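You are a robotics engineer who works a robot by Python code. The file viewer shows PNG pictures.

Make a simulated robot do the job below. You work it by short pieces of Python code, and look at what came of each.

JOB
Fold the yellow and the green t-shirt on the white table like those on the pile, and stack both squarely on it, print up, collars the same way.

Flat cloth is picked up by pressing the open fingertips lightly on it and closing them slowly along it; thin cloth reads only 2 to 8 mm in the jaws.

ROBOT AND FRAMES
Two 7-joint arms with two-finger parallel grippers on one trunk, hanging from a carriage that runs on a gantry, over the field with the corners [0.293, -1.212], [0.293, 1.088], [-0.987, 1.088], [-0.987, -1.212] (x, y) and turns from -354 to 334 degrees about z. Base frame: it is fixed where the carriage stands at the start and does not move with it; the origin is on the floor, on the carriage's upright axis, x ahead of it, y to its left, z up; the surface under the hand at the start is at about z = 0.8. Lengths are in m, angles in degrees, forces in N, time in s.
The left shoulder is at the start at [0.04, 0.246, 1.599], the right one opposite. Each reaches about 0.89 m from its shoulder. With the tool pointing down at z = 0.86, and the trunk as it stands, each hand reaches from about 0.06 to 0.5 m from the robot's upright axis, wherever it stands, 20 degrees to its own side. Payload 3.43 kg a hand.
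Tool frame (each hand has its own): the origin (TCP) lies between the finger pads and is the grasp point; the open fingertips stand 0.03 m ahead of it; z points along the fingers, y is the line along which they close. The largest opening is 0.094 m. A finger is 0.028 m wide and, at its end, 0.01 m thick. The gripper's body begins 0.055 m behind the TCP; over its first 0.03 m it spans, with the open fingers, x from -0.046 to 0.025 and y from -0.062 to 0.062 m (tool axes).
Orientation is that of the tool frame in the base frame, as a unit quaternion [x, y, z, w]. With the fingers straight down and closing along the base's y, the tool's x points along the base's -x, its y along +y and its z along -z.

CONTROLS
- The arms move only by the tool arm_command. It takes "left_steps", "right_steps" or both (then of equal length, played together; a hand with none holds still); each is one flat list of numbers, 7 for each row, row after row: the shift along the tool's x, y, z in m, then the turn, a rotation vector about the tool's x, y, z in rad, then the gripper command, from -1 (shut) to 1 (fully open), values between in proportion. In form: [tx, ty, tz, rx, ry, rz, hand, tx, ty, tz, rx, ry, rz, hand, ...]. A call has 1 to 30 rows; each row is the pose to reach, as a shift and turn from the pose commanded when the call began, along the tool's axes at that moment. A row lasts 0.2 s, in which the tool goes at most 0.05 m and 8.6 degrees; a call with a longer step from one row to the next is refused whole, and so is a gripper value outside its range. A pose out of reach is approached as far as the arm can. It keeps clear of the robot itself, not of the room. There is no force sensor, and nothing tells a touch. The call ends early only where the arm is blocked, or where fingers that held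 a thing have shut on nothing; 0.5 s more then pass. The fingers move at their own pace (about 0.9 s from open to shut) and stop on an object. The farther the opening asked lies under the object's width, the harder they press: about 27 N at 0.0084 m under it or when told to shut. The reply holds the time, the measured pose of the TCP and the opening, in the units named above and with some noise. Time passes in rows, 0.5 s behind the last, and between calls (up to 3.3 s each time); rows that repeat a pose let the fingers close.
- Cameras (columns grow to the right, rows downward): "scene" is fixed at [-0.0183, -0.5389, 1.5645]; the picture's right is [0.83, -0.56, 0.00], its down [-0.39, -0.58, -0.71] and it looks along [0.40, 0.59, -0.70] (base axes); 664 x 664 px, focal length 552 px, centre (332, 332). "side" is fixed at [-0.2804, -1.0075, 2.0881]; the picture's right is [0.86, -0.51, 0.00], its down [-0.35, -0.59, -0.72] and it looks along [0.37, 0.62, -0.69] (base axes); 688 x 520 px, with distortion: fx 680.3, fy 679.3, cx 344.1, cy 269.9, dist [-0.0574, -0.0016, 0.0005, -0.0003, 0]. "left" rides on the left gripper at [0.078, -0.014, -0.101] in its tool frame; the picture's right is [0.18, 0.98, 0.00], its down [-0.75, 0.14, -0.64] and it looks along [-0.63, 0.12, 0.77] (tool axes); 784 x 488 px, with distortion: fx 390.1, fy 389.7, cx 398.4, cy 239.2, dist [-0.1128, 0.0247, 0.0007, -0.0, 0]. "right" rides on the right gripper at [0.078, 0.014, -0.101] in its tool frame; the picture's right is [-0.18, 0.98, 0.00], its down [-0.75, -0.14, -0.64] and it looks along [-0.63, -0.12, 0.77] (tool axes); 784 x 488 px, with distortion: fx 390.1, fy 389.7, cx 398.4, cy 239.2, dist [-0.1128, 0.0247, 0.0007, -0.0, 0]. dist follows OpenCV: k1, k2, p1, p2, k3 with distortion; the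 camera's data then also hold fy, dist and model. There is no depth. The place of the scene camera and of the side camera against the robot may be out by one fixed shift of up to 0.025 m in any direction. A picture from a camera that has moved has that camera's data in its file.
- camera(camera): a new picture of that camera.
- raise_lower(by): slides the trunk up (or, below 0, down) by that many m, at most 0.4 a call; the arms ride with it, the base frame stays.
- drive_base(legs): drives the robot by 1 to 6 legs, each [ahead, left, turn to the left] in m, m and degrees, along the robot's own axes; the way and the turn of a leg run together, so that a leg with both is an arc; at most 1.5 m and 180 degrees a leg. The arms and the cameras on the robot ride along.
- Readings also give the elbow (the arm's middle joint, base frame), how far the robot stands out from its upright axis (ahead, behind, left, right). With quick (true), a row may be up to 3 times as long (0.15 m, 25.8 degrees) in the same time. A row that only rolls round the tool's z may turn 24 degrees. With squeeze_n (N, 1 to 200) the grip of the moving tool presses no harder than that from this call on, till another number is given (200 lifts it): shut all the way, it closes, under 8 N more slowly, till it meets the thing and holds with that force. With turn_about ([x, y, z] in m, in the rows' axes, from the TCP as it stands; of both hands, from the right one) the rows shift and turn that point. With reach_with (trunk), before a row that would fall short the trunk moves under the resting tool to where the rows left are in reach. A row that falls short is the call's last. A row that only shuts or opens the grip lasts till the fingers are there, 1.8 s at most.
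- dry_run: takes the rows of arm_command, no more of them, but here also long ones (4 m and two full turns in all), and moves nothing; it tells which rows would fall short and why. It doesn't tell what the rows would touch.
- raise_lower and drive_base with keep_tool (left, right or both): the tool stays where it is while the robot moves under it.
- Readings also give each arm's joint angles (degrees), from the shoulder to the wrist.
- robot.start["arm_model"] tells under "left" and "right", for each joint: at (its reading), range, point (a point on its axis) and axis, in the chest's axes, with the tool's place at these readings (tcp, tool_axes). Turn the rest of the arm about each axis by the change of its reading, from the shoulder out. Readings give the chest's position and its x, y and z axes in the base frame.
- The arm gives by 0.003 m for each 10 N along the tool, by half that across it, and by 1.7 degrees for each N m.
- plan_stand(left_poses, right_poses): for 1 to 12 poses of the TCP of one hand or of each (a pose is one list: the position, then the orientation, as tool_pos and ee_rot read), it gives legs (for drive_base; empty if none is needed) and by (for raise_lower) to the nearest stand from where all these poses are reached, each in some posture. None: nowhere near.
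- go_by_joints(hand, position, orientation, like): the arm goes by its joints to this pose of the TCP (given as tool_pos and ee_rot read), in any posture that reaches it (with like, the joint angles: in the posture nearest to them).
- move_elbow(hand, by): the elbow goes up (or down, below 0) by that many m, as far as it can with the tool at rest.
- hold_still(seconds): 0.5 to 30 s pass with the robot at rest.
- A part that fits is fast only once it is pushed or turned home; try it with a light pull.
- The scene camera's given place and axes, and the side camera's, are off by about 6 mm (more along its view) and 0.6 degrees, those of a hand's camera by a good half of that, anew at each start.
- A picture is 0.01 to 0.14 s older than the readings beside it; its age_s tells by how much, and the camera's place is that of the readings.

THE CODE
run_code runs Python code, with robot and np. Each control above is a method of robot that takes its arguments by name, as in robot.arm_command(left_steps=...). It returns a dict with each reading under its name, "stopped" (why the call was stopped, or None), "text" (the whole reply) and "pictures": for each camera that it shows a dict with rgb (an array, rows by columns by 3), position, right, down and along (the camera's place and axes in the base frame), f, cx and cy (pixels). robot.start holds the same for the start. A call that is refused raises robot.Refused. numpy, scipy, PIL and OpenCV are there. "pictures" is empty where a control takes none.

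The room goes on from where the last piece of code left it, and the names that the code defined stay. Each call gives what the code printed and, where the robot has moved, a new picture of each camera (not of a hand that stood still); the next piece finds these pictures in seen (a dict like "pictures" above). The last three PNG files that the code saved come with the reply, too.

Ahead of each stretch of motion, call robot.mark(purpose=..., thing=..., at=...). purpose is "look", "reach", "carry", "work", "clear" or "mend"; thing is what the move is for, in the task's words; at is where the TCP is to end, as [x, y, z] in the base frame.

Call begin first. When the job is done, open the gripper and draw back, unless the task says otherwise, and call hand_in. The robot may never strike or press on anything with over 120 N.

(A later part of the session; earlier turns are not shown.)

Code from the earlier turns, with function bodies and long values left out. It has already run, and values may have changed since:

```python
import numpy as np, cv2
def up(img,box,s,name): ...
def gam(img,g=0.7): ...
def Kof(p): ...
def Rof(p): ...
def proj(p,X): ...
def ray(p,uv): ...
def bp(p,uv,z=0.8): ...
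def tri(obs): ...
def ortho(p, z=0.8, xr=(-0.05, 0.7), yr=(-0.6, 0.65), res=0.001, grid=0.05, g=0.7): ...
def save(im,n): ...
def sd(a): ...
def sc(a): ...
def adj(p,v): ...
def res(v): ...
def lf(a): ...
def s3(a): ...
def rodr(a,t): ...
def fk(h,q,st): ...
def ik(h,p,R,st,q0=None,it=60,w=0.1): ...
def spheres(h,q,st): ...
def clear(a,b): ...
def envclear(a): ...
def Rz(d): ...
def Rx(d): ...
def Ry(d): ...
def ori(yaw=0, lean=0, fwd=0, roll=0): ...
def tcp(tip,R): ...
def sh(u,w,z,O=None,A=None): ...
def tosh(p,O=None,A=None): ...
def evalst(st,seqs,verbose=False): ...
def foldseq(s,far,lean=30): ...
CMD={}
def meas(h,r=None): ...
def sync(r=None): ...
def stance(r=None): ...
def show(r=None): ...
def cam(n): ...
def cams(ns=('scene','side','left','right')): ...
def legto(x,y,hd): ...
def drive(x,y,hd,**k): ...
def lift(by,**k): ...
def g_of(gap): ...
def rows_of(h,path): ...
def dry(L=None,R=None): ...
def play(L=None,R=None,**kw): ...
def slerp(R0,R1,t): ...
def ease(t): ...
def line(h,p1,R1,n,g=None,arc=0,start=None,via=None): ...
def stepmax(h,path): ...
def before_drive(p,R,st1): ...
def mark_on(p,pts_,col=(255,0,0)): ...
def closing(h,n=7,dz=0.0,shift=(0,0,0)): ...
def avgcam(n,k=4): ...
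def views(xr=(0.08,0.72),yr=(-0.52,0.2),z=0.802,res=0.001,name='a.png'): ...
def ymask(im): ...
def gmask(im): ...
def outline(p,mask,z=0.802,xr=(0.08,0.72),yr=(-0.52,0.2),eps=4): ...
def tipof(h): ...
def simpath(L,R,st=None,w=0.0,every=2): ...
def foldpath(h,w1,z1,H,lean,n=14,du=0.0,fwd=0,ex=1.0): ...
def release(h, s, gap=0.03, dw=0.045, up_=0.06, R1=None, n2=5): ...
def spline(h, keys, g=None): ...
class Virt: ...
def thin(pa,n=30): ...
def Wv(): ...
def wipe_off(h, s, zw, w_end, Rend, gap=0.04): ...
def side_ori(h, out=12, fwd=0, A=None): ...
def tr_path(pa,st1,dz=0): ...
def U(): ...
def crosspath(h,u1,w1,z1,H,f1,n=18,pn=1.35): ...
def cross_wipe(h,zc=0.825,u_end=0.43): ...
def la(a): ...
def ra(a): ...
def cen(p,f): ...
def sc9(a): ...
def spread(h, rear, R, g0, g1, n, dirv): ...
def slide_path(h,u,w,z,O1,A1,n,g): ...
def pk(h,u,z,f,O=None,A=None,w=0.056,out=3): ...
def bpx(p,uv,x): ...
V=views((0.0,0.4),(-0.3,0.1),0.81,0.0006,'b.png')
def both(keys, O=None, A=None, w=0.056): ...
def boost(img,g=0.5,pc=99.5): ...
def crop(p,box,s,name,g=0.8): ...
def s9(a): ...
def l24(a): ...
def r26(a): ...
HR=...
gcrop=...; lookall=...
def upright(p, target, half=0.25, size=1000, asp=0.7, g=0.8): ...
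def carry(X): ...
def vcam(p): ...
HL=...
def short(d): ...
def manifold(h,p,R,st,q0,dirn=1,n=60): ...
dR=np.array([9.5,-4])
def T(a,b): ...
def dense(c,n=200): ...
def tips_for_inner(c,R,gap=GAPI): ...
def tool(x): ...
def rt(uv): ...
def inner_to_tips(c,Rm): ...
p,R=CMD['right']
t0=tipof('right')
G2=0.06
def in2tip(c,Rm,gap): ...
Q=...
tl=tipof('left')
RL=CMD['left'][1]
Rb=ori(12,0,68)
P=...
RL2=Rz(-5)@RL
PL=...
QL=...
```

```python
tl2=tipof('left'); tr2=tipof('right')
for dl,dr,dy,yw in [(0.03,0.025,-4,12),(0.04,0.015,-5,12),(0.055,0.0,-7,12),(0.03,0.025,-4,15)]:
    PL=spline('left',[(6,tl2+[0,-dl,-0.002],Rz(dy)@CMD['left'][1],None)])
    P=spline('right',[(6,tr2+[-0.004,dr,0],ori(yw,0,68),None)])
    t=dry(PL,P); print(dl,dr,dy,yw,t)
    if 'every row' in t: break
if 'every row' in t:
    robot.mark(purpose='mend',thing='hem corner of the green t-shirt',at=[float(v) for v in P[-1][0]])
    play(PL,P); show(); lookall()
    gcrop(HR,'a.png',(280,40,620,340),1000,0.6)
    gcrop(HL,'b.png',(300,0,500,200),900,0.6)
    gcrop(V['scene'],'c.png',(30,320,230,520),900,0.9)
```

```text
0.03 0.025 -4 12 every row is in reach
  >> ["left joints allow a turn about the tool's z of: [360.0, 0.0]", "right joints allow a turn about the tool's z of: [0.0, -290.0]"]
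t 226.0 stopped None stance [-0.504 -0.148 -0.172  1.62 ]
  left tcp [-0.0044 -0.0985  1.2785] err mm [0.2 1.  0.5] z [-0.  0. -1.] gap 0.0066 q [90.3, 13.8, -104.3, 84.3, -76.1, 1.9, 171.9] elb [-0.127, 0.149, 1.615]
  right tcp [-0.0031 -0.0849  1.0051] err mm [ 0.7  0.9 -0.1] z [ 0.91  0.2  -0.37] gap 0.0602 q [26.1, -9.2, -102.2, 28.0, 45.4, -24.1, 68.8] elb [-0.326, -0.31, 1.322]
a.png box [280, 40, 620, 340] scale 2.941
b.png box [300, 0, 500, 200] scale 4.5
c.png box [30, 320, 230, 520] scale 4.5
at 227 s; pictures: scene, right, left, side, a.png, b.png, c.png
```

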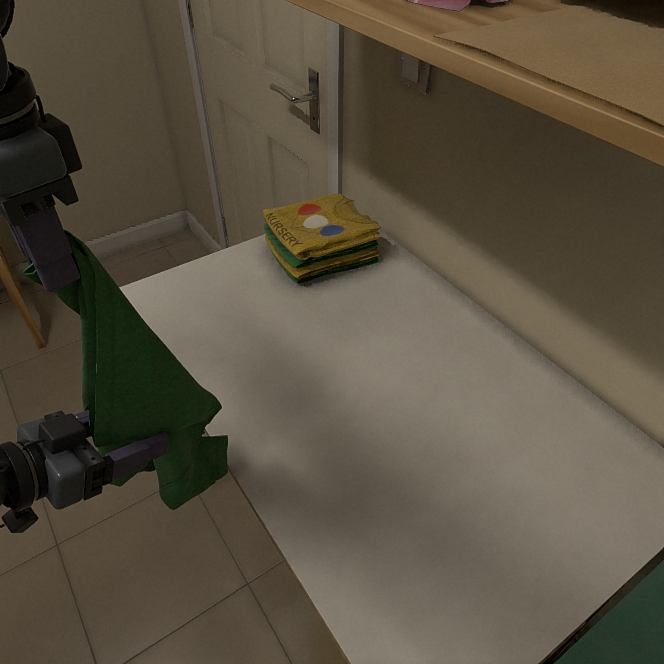

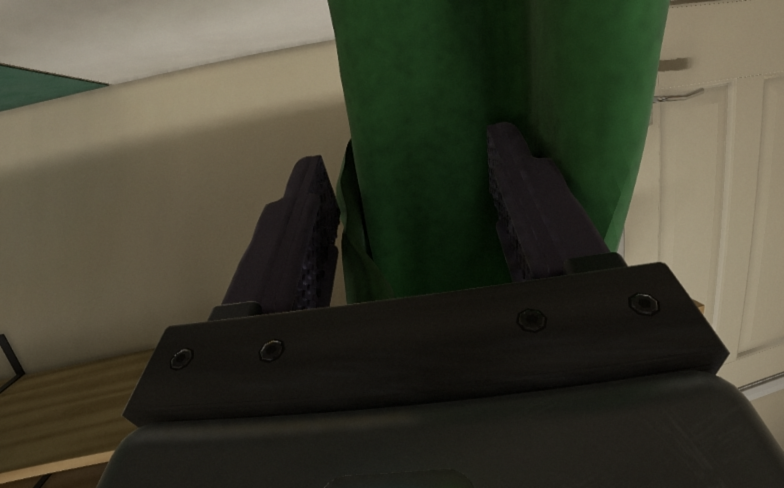

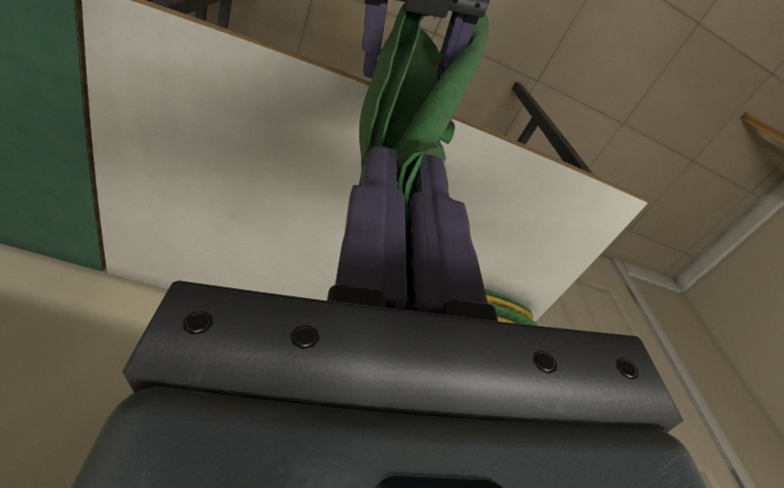

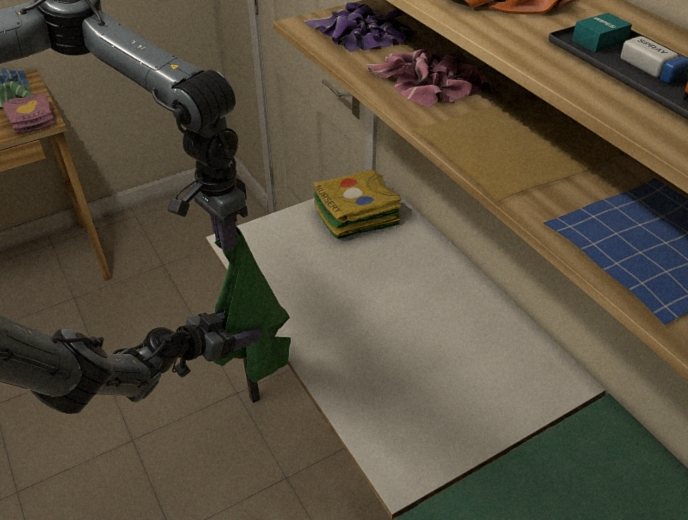

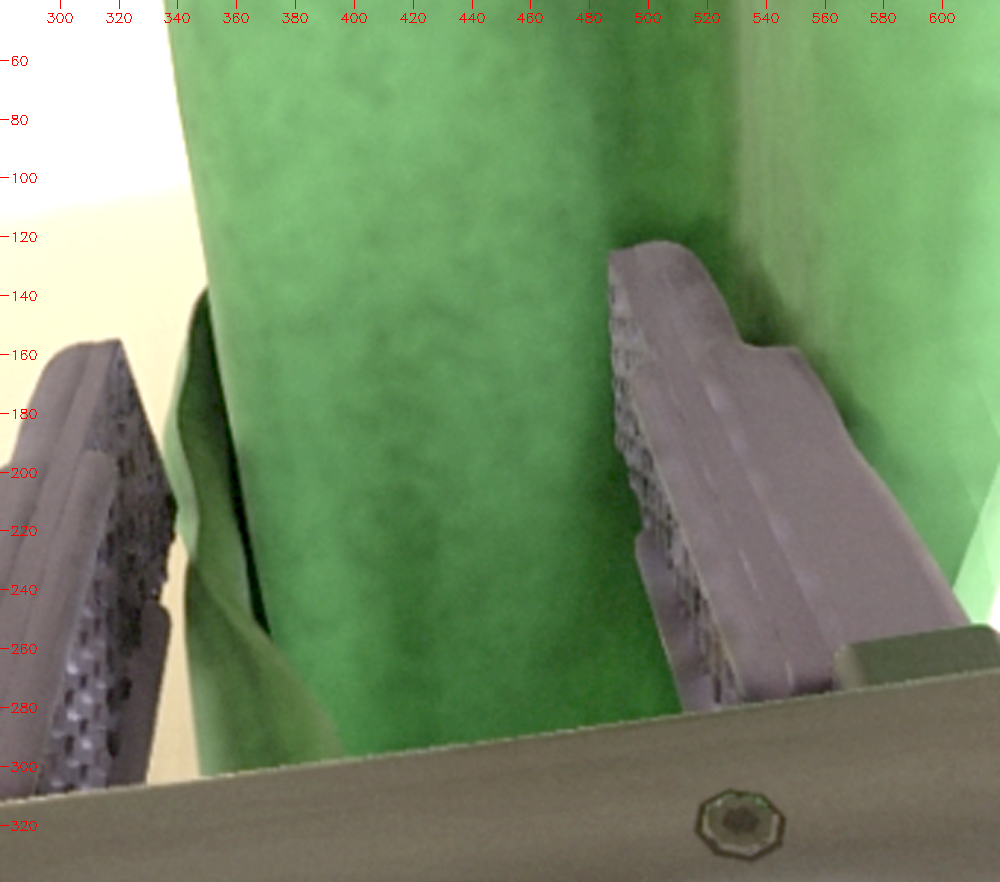

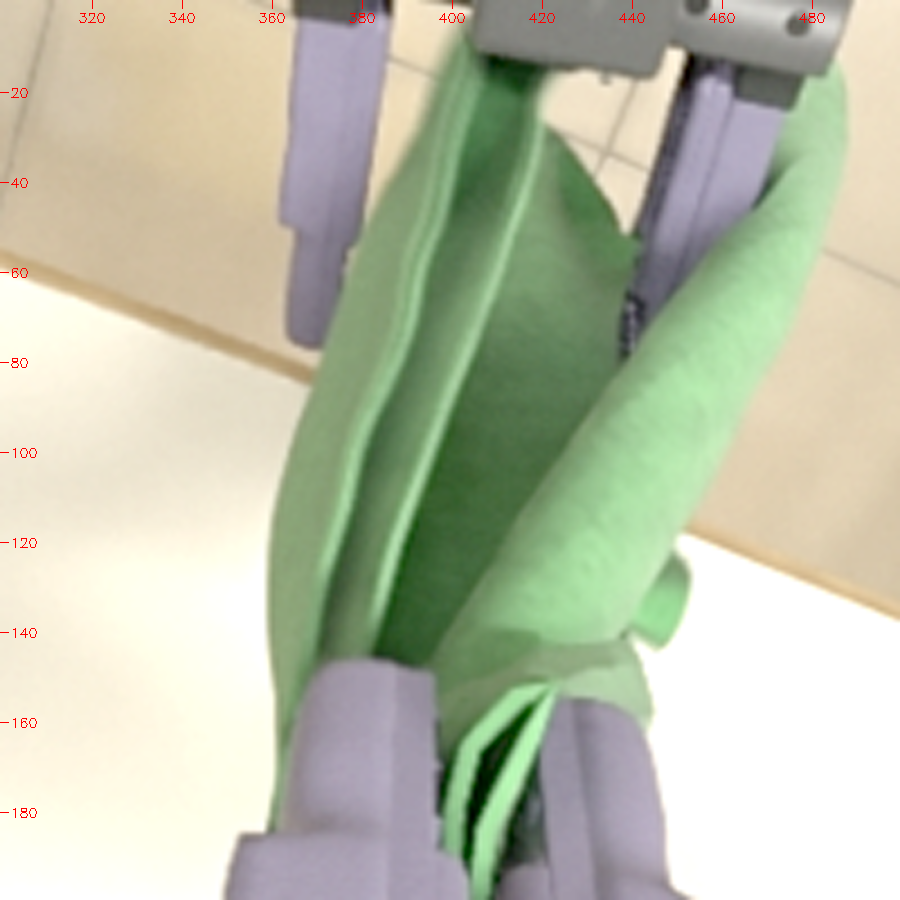

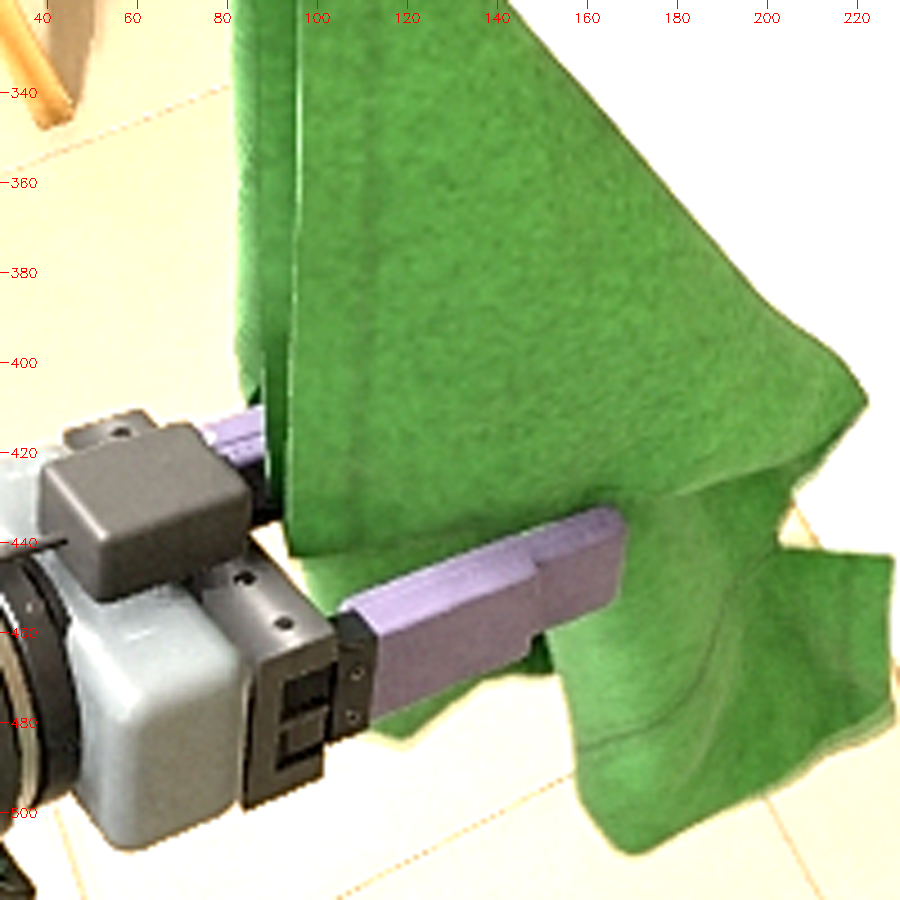

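```python
lookall()
gcrop(HL,'b.png',(320,0,520,200),900,0.6)
gcrop(V['scene'],'c.png',(30,340,230,540),900,0.9)
u=proj(V['side'],np.array([[0,-0.08,1.0]]))[0].astype(int)
gcrop(V['side'],'d.png',(u[0]-70,u[1]-70,u[0]+70,u[1]+70),900,0.9)
print(tri([(V['scene'],(94,443)),(HL,(408,8))]))
```

```text
b.png box [320, 0, 520, 200] scale 4.5
c.png box [30, 340, 230, 540] scale 4.5
d.png box [169, 256, 309, 396] scale 6.429
(array([-0.03700667, -0.10152467,  1.0368782 ]), [array([ 1.4, -1.1]), array([ 0.4, -2.4])])
at 228 s; pictures: b.png, c.png, d.png
```

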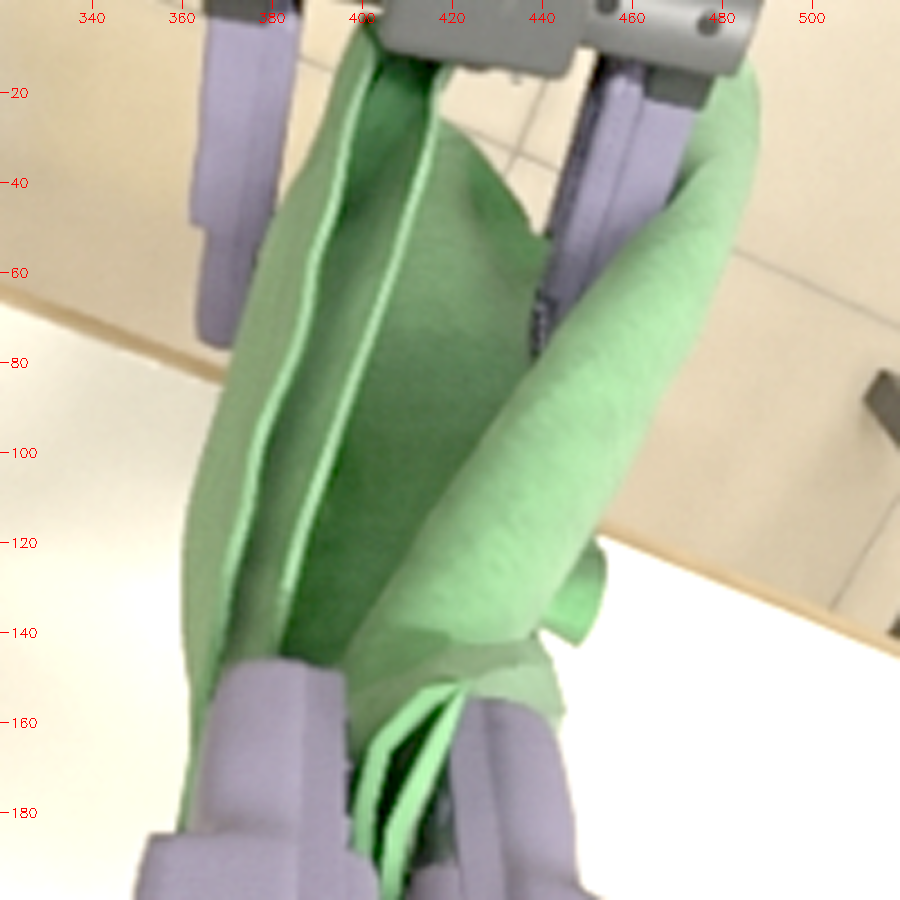

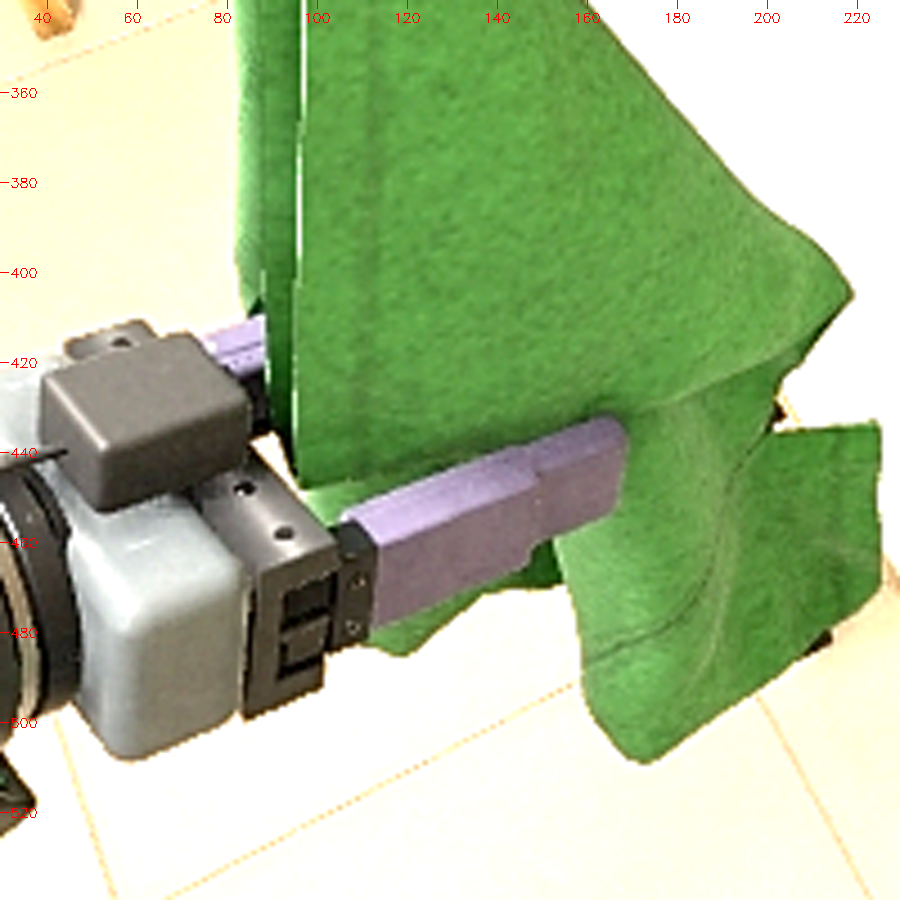

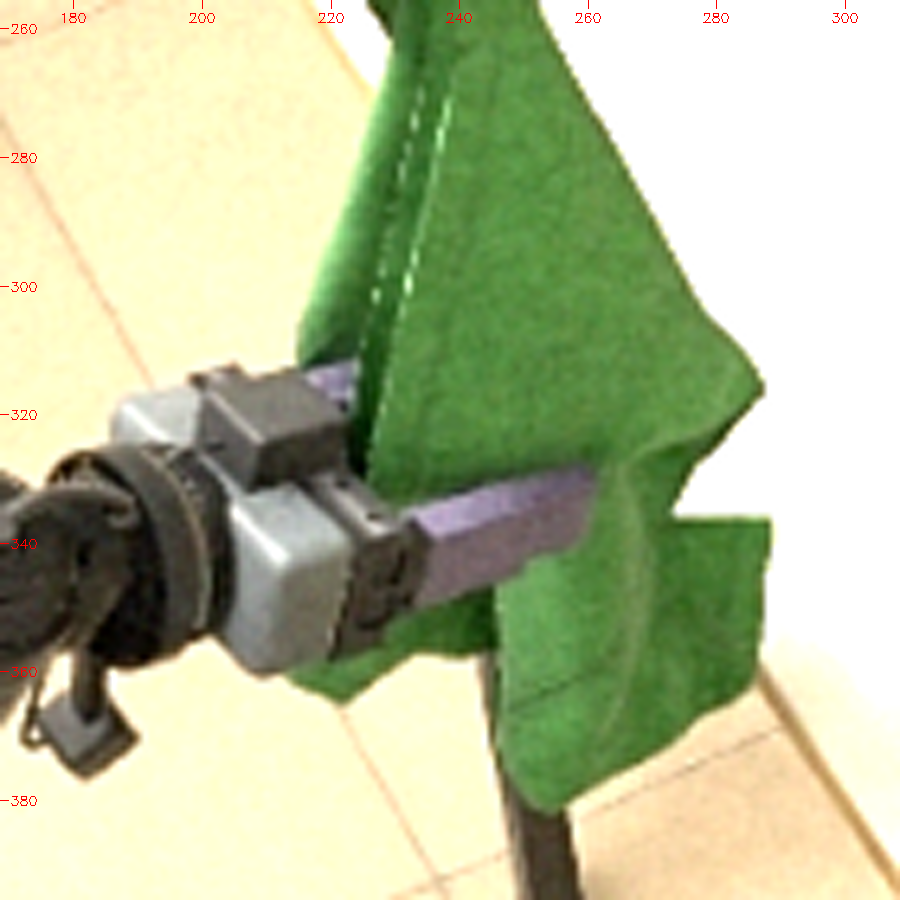

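```python
tl2=tipof('left'); tr2=tipof('right'); Rr=CMD['right'][1]
G3=0.074
for xl,xr in [(0.008,0.025),(0.018,0.015),(0.03,0.003)]:
    PL=spline('left',[(3,tl2+[xl*0.7,0.004,-0.016],None,None),(5,tl2+[xl,0.008,-0.060],None,None)])
    d=np.array([np.cos(np.radians(12)),np.sin(np.radians(12)),0])
    P=spline('right',[(4,tr2-0.8*xr*d-0.007*Rr[:,1],None,g_of(G3)),(4,tr2-xr*d-0.007*Rr[:,1],None,None)])
    t=dry(PL,P); print(xl,xr,t)
    if 'every row' in t: break
if 'every row' in t:
    robot.mark(purpose='reach',thing='hem corner of the green t-shirt',at=[float(v) for v in P[-1][0]])
    play(PL,P); show(); lookall()
    gcrop(HR,'a.png',(280,40,620,340),1000,0.6)
    gcrop(HL,'b.png',(300,0,500,200),900,0.6)
    gcrop(V['scene'],'c.png',(30,340,230,540),900,0.9)
```

```text
0.008 0.025 every row is in reach
  >> ["left joints allow a turn about the tool's z of: [360.0, -10.0]", "right joints allow a turn about the tool's z of: [130.0, -280.0]"]
t 229.8 stopped None stance [-0.504 -0.148 -0.172  1.62 ]
  left tcp [ 0.0036 -0.0909  1.2178] err mm [ 0.2  0.6 -0.2] z [-0.  0. -1.] gap 0.0066 q [84.5, 12.6, -107.1, 77.9, -71.2, -1.3, 167.1] elb [-0.129, 0.142, 1.579]
  right tcp [-0.0263 -0.0966  1.0054] err mm [0.5 1.2 0.2] z [ 0.91  0.19 -0.38] gap 0.0742 q [24.8, -4.3, -102.5, 37.2, 49.7, -26.9, 64.2] elb [-0.331, -0.339, 1.313]
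a.png box [280, 40, 620, 340] scale 2.941
b.png box [300, 0, 500, 200] scale 4.5
c.png box [30, 340, 230, 540] scale 4.5
at 231 s; pictures: scene, right, left, side, a.png, b.png, c.png
```

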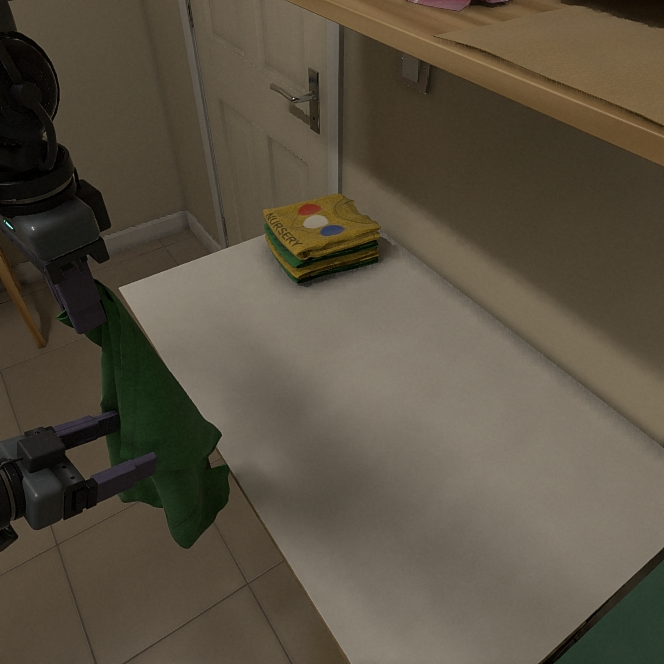

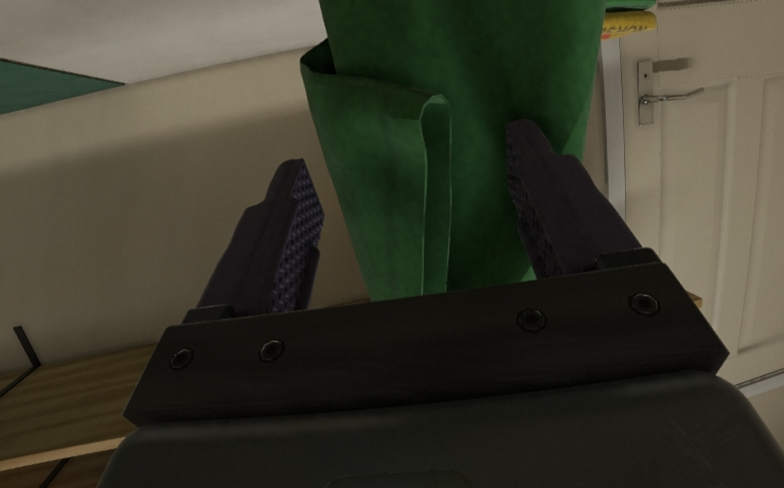

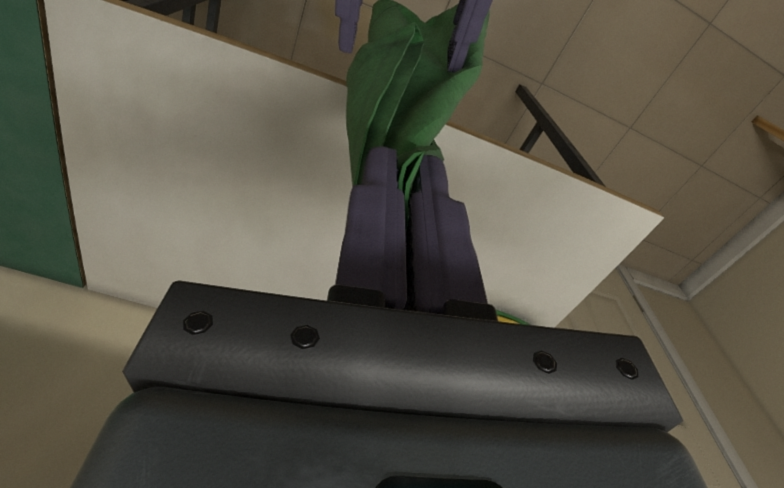

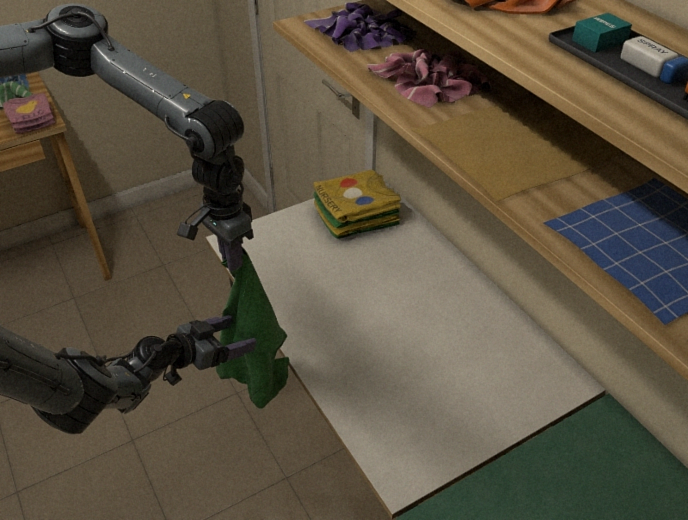

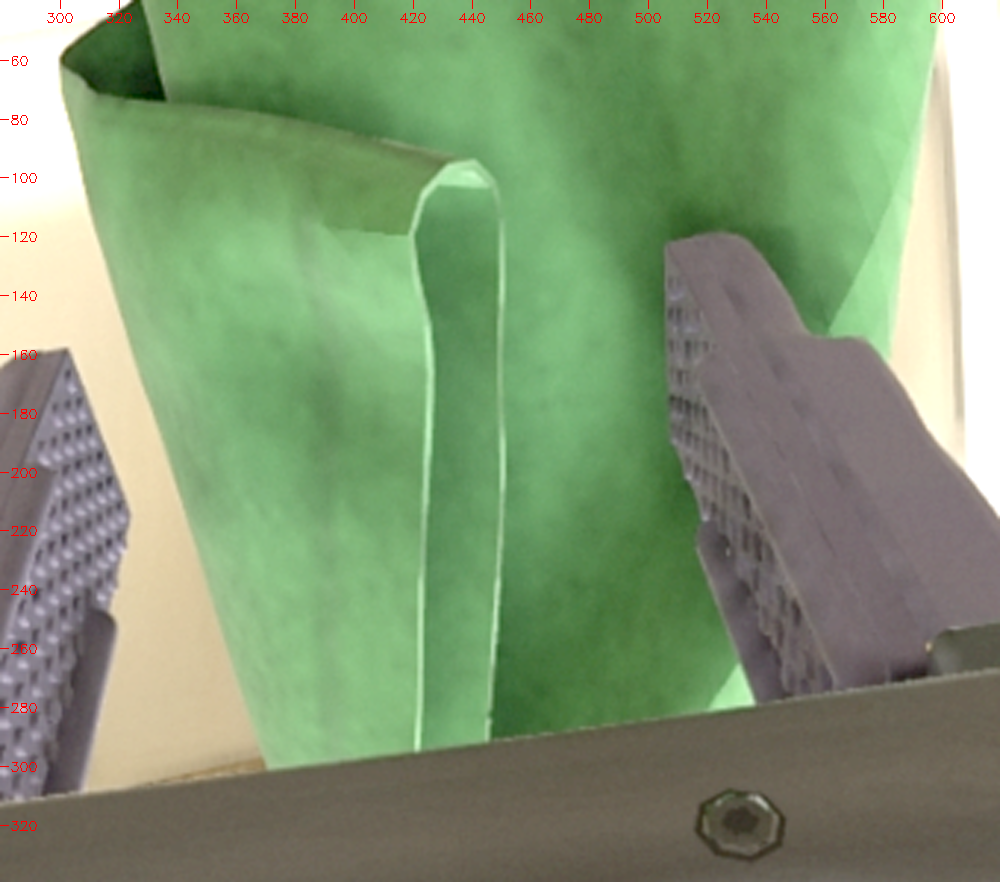

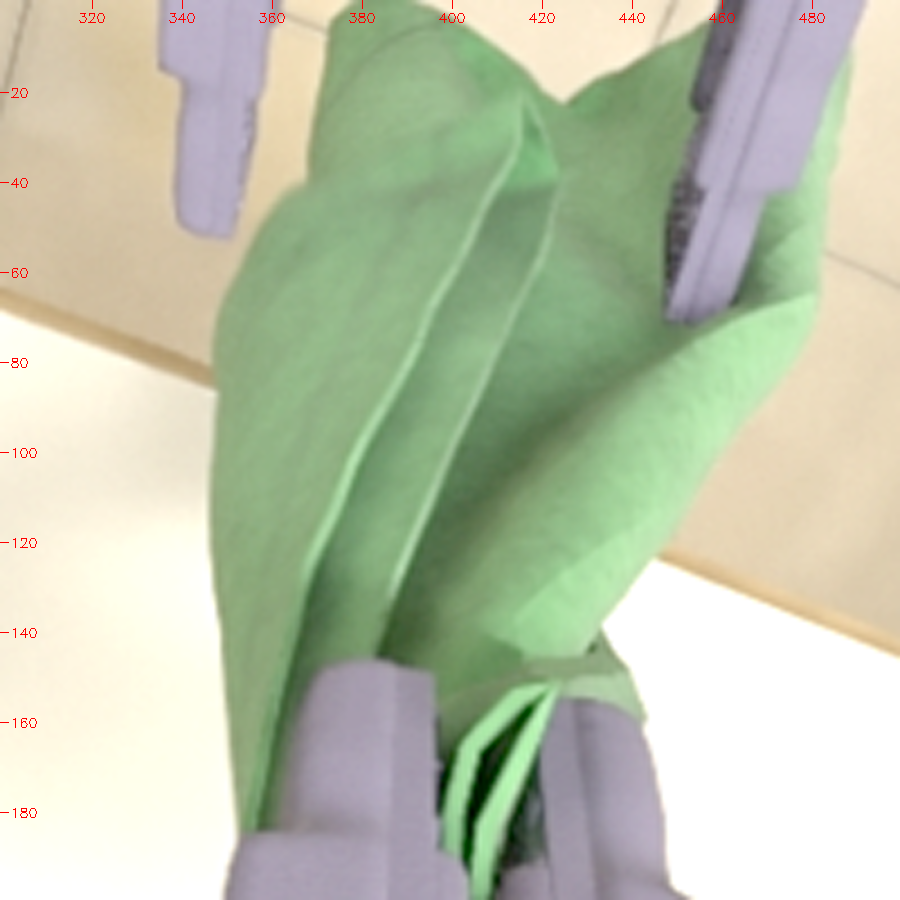

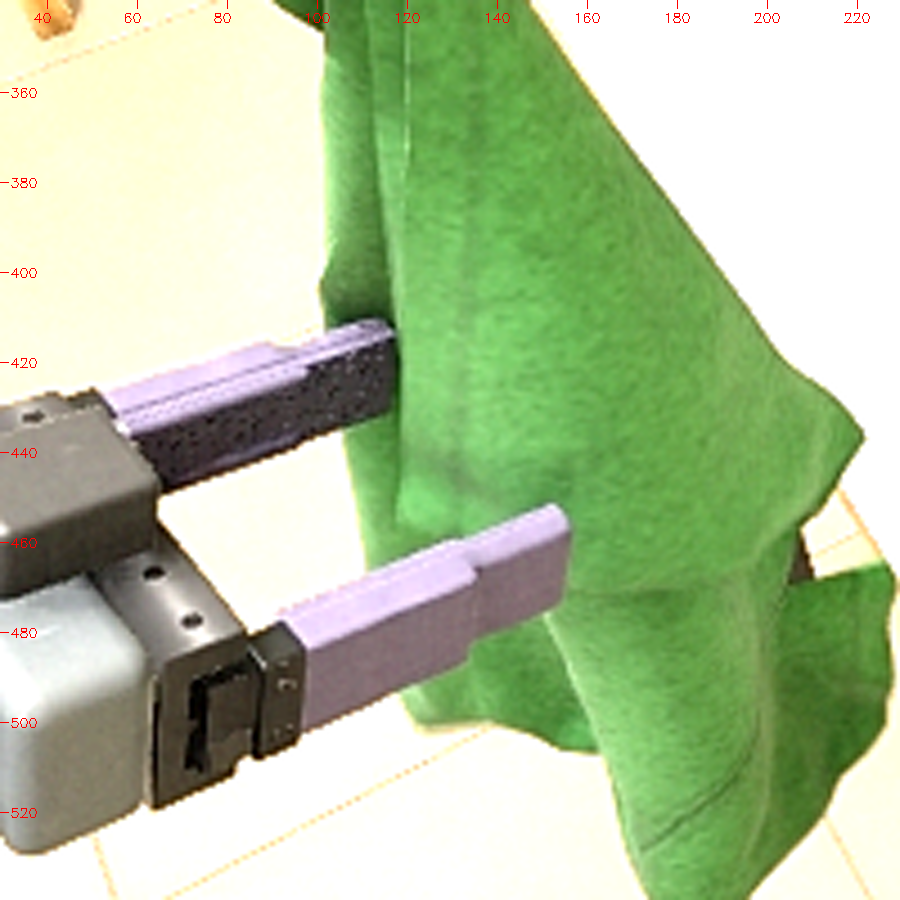

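```python
p,R=meas('right')
for nm,a,b,c in [('front low',(420,120),(415,22),(118,452)),('back low',(448,104),(423,40),None),('corner',(437,95),(419,28),None)]:
    x,r=T(a,b); print(nm,x.round(4),(R.T@(x-p)).round(4),np.round(r,1).tolist())
Lf=dense([(415,22),(415,32),(405,48),(395,68),(384,90),(376,106),(368,126)])
Lb=dense([(423,40),(421,57),(410,78),(400,100),(388,128)])
for nm,Rc,Lc in (('front',[(420,120),(425,160),(424,220),(422,280)],Lf),('back',[(449,110),(450,160),(450,220),(446,280)],Lb)):
    for a in Rc:
        best=min((T(a,b) for b in Lc[::2]),key=lambda t:np.abs(t[1]).sum())
        print(nm,a,best[0].round(4),(R.T@(best[0]-p)).round(4),np.round(best[1],1).tolist())
x,r=tri([(HR,np.array((301,60))-dR),(V['scene'],(221,436))]); print('fold',x,(R.T@(x-p)).round(4),r)
x,r=tri([(HR,np.array((437,95))-dR),(V['scene'],(118,456))]); print('corner',x,(R.T@(x-p)).round(4),r)
```

```text
front low [-0.0205 -0.0862  0.9743] [0.0259 0.0091 0.0189] [[-2.4, 0.2], [0.9, 0.2]]
back low [-0.0096 -0.0739  0.9708] [0.0242 0.0188 0.0324] [[-3.0, 0.3], [1.2, 0.2]]
corner [-0.0167 -0.0796  0.9673] [0.0305 0.0147 0.0262] [[-5.4, 0.5], [2.1, 0.4]]
front (420, 120) [-0.0145 -0.0844  0.9745] [0.0234 0.0095 0.0246] [[-0.1, 0.0], [-0.0, 0.0]]
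front (425, 160) [-0.0158 -0.0853  0.988 ] [0.0114 0.009  0.0182] [[-0.5, 0.1], [0.2, 0.1]]
front (424, 220) [-0.014  -0.0886  1.0094] [-0.0089  0.0053  0.0112] [[0.1, 0.0], [-0.1, -0.0]]
front (422, 280) [-0.0093 -0.0926  1.0346] [-0.0336  0.0004  0.0052] [[0.0, 0.0], [-0.1, 0.0]]
back (449, 110) [ 0.0017 -0.071   0.973 ] [0.0178 0.0194 0.0424] [[-2.2, 0.2], [0.9, 0.2]]
back (450, 160) [-0.001  -0.0736  0.9915] [0.0018 0.0174 0.0325] [[-1.2, 0.1], [0.5, 0.1]]
back (450, 220) [-0.0105 -0.0785  1.0124] [-0.0137  0.0145  0.0151] [[-0.0, 0.0], [-0.0, 0.0]]
back (446, 280) [ 1.0000e-04 -8.1700e-02  1.0412e+00] [-0.044   0.0092  0.0133] [[-0.1, 0.0], [0.0, 0.0]]
fold [ 0.09520644 -0.11857039  0.93930853] [ 0.0183 -0.0462  0.1309] [array([21.4, 11.2]), array([ 2.8, 10. ])]
corner [-0.02344051 -0.07906893  0.96774794] [0.0325 0.0166 0.02  ] [array([0.7, 0.4]), array([0.1, 0.2])]
at 231 s; pictures: none, as the robot has not moved
```

```python
tl2=tipof('left'); tr2=tipof('right'); Rr=CMD['right'][1]
PL=spline('left',[(5,tl2+[-0.014,0.0,0.010],None,None)])
P=spline('right',[(2,tr2+np.array([0.006,0,0]),None,None),(3,tr2+np.array([0.011,0.001,0]),None,g_of(0.05))])
t=dry(PL,P); print(t)
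if 'every row' in t:
    robot.mark(purpose='reach',thing='hem corner of the green t-shirt',at=[float(v) for v in P[-1][0]])
    play(PL,P); show(); lookall()
    gcrop(HR,'a.png',(280,40,620,340),1000,0.6)
    gcrop(HL,'b.png',(300,0,500,200),900,0.6)
    gcrop(V['scene'],'c.png',(30,340,230,540),900,0.9)
```

```text
every row is in reach
  >> ["left joints allow a turn about the tool's z of: [360.0, 0.0]", "right joints allow a turn about the tool's z of: [100.0, -290.0]"]
t 232.4 stopped None stance [-0.504 -0.148 -0.172  1.62 ]
  left tcp [-0.0098 -0.0906  1.2284] err mm [0.8 0.9 0.4] z [-0.  0. -1.] gap 0.0066 q [85.2, 14.3, -106.0, 82.5, -72.5, -2.3, 169.8] elb [-0.13, 0.151, 1.584]
  right tcp [-0.0148 -0.0956  1.0059] err mm [1.  1.2 0.7] z [ 0.91  0.19 -0.37] gap 0.0504 q [25.4, -5.5, -101.7, 34.7, 48.1, -25.7, 65.4] elb [-0.327, -0.332, 1.316]
a.png box [280, 40, 620, 340] scale 2.941
b.png box [300, 0, 500, 200] scale 4.5
c.png box [30, 340, 230, 540] scale 4.5
at 234 s; pictures: scene, right, left, side, a.png, b.png, c.png
```

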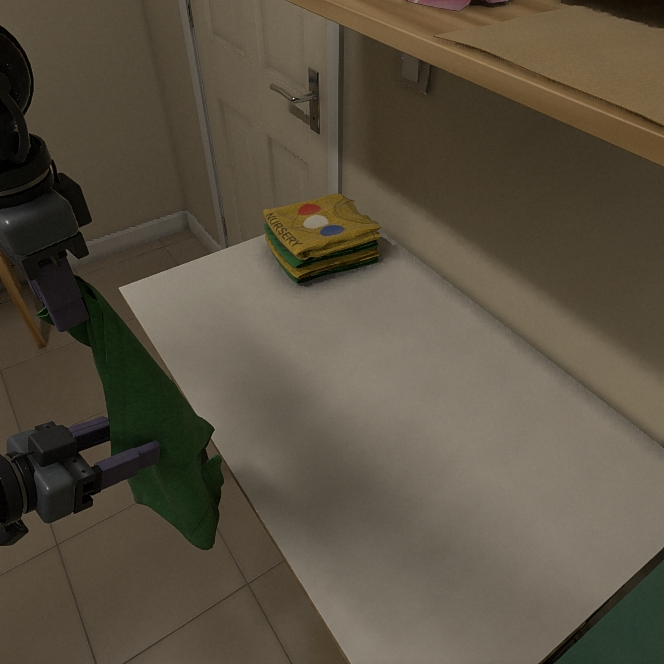

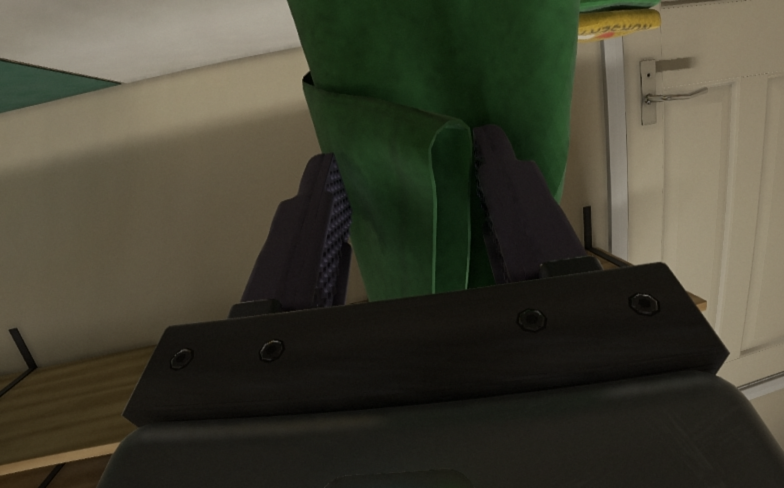

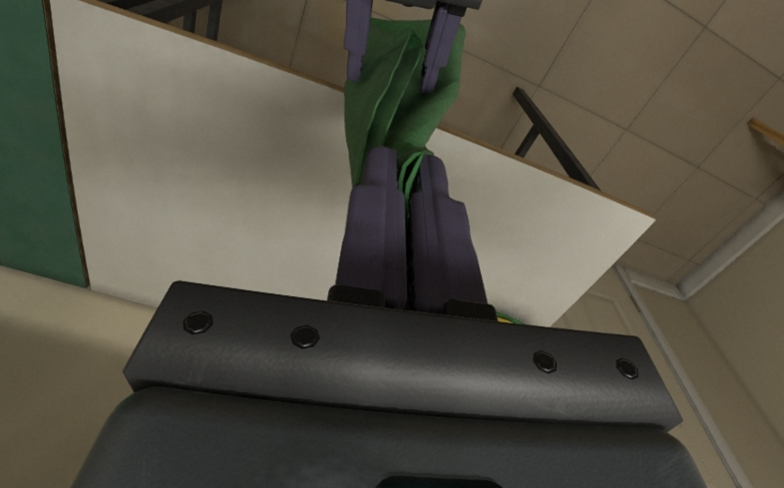

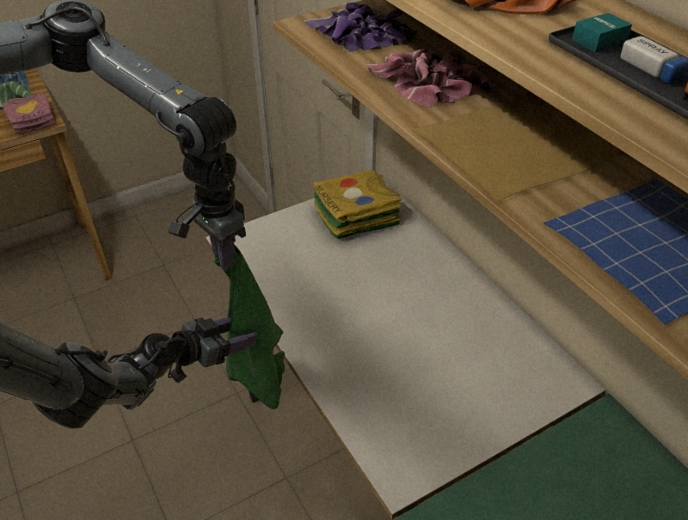

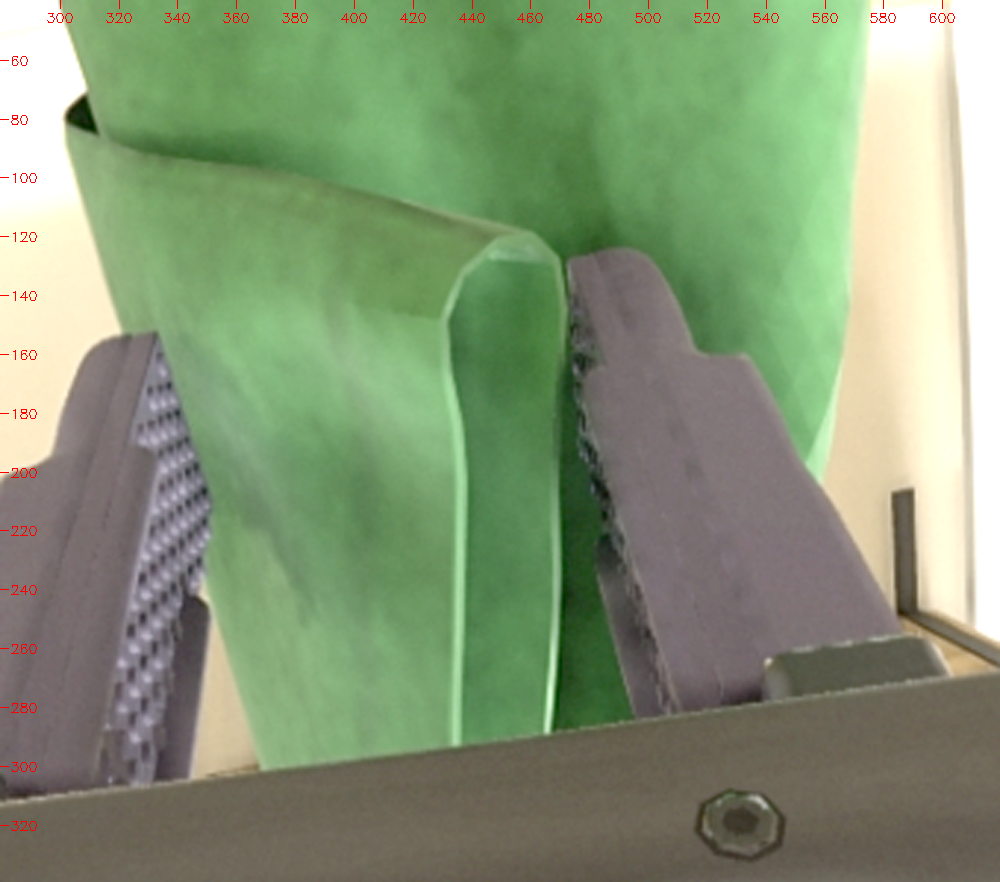

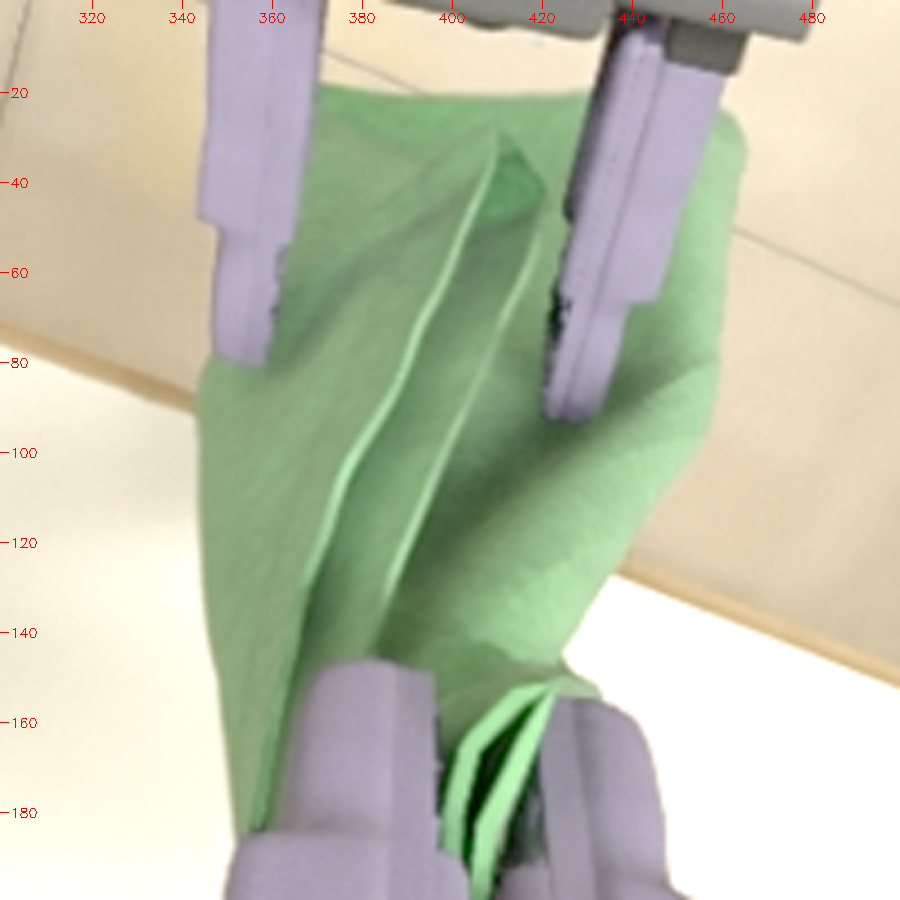

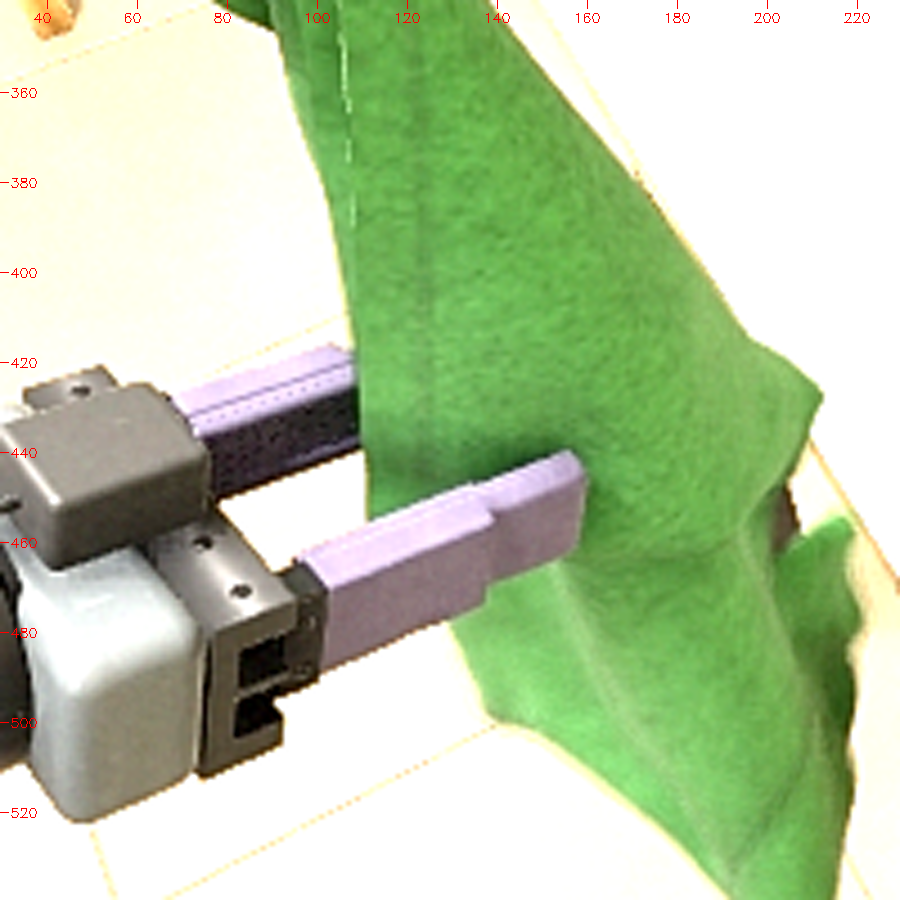

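```python
Rr=CMD['right'][1]
P=closing('right',5,shift=-0.003*Rr[:,2]-0.004*Rr[:,1])
robot.mark(purpose='reach',thing='hem corner of the green t-shirt',at=[float(v) for v in P[-1][0]])
play(None,P); show(); lookall()
gcrop(HR,'a.png',(280,40,620,340),1000,0.6)
gcrop(HL,'b.png',(300,0,500,200),900,0.6)
gcrop(V['scene'],'c.png',(30,340,230,540),900,0.9)
```

```text
>> ["right joints allow a turn about the tool's z of: [130.0, -280.0]"]
t 240.7 stopped None stance [-0.504 -0.148 -0.172  1.62 ]
  left tcp [-0.0098 -0.0905  1.2283] err mm [0.8 1.  0.3] z [-0.  0. -1.] gap 0.0066 q [85.1, 14.2, -106.0, 82.4, -72.5, -2.2, 169.8] elb [-0.13, 0.151, 1.583]
  right tcp [-0.0171 -0.1004  1.0062] err mm [ 0.6  0.9 -0.2] z [ 0.91  0.19 -0.38] gap 0.0088 q [25.4, -4.1, -101.6, 36.9, 48.6, -26.0, 64.6] elb [-0.327, -0.34, 1.314]
a.png box [280, 40, 620, 340] scale 2.941
b.png box [300, 0, 500, 200] scale 4.5
c.png box [30, 340, 230, 540] scale 4.5
at 241 s; pictures: scene, right, side, a.png, b.png, c.png
```

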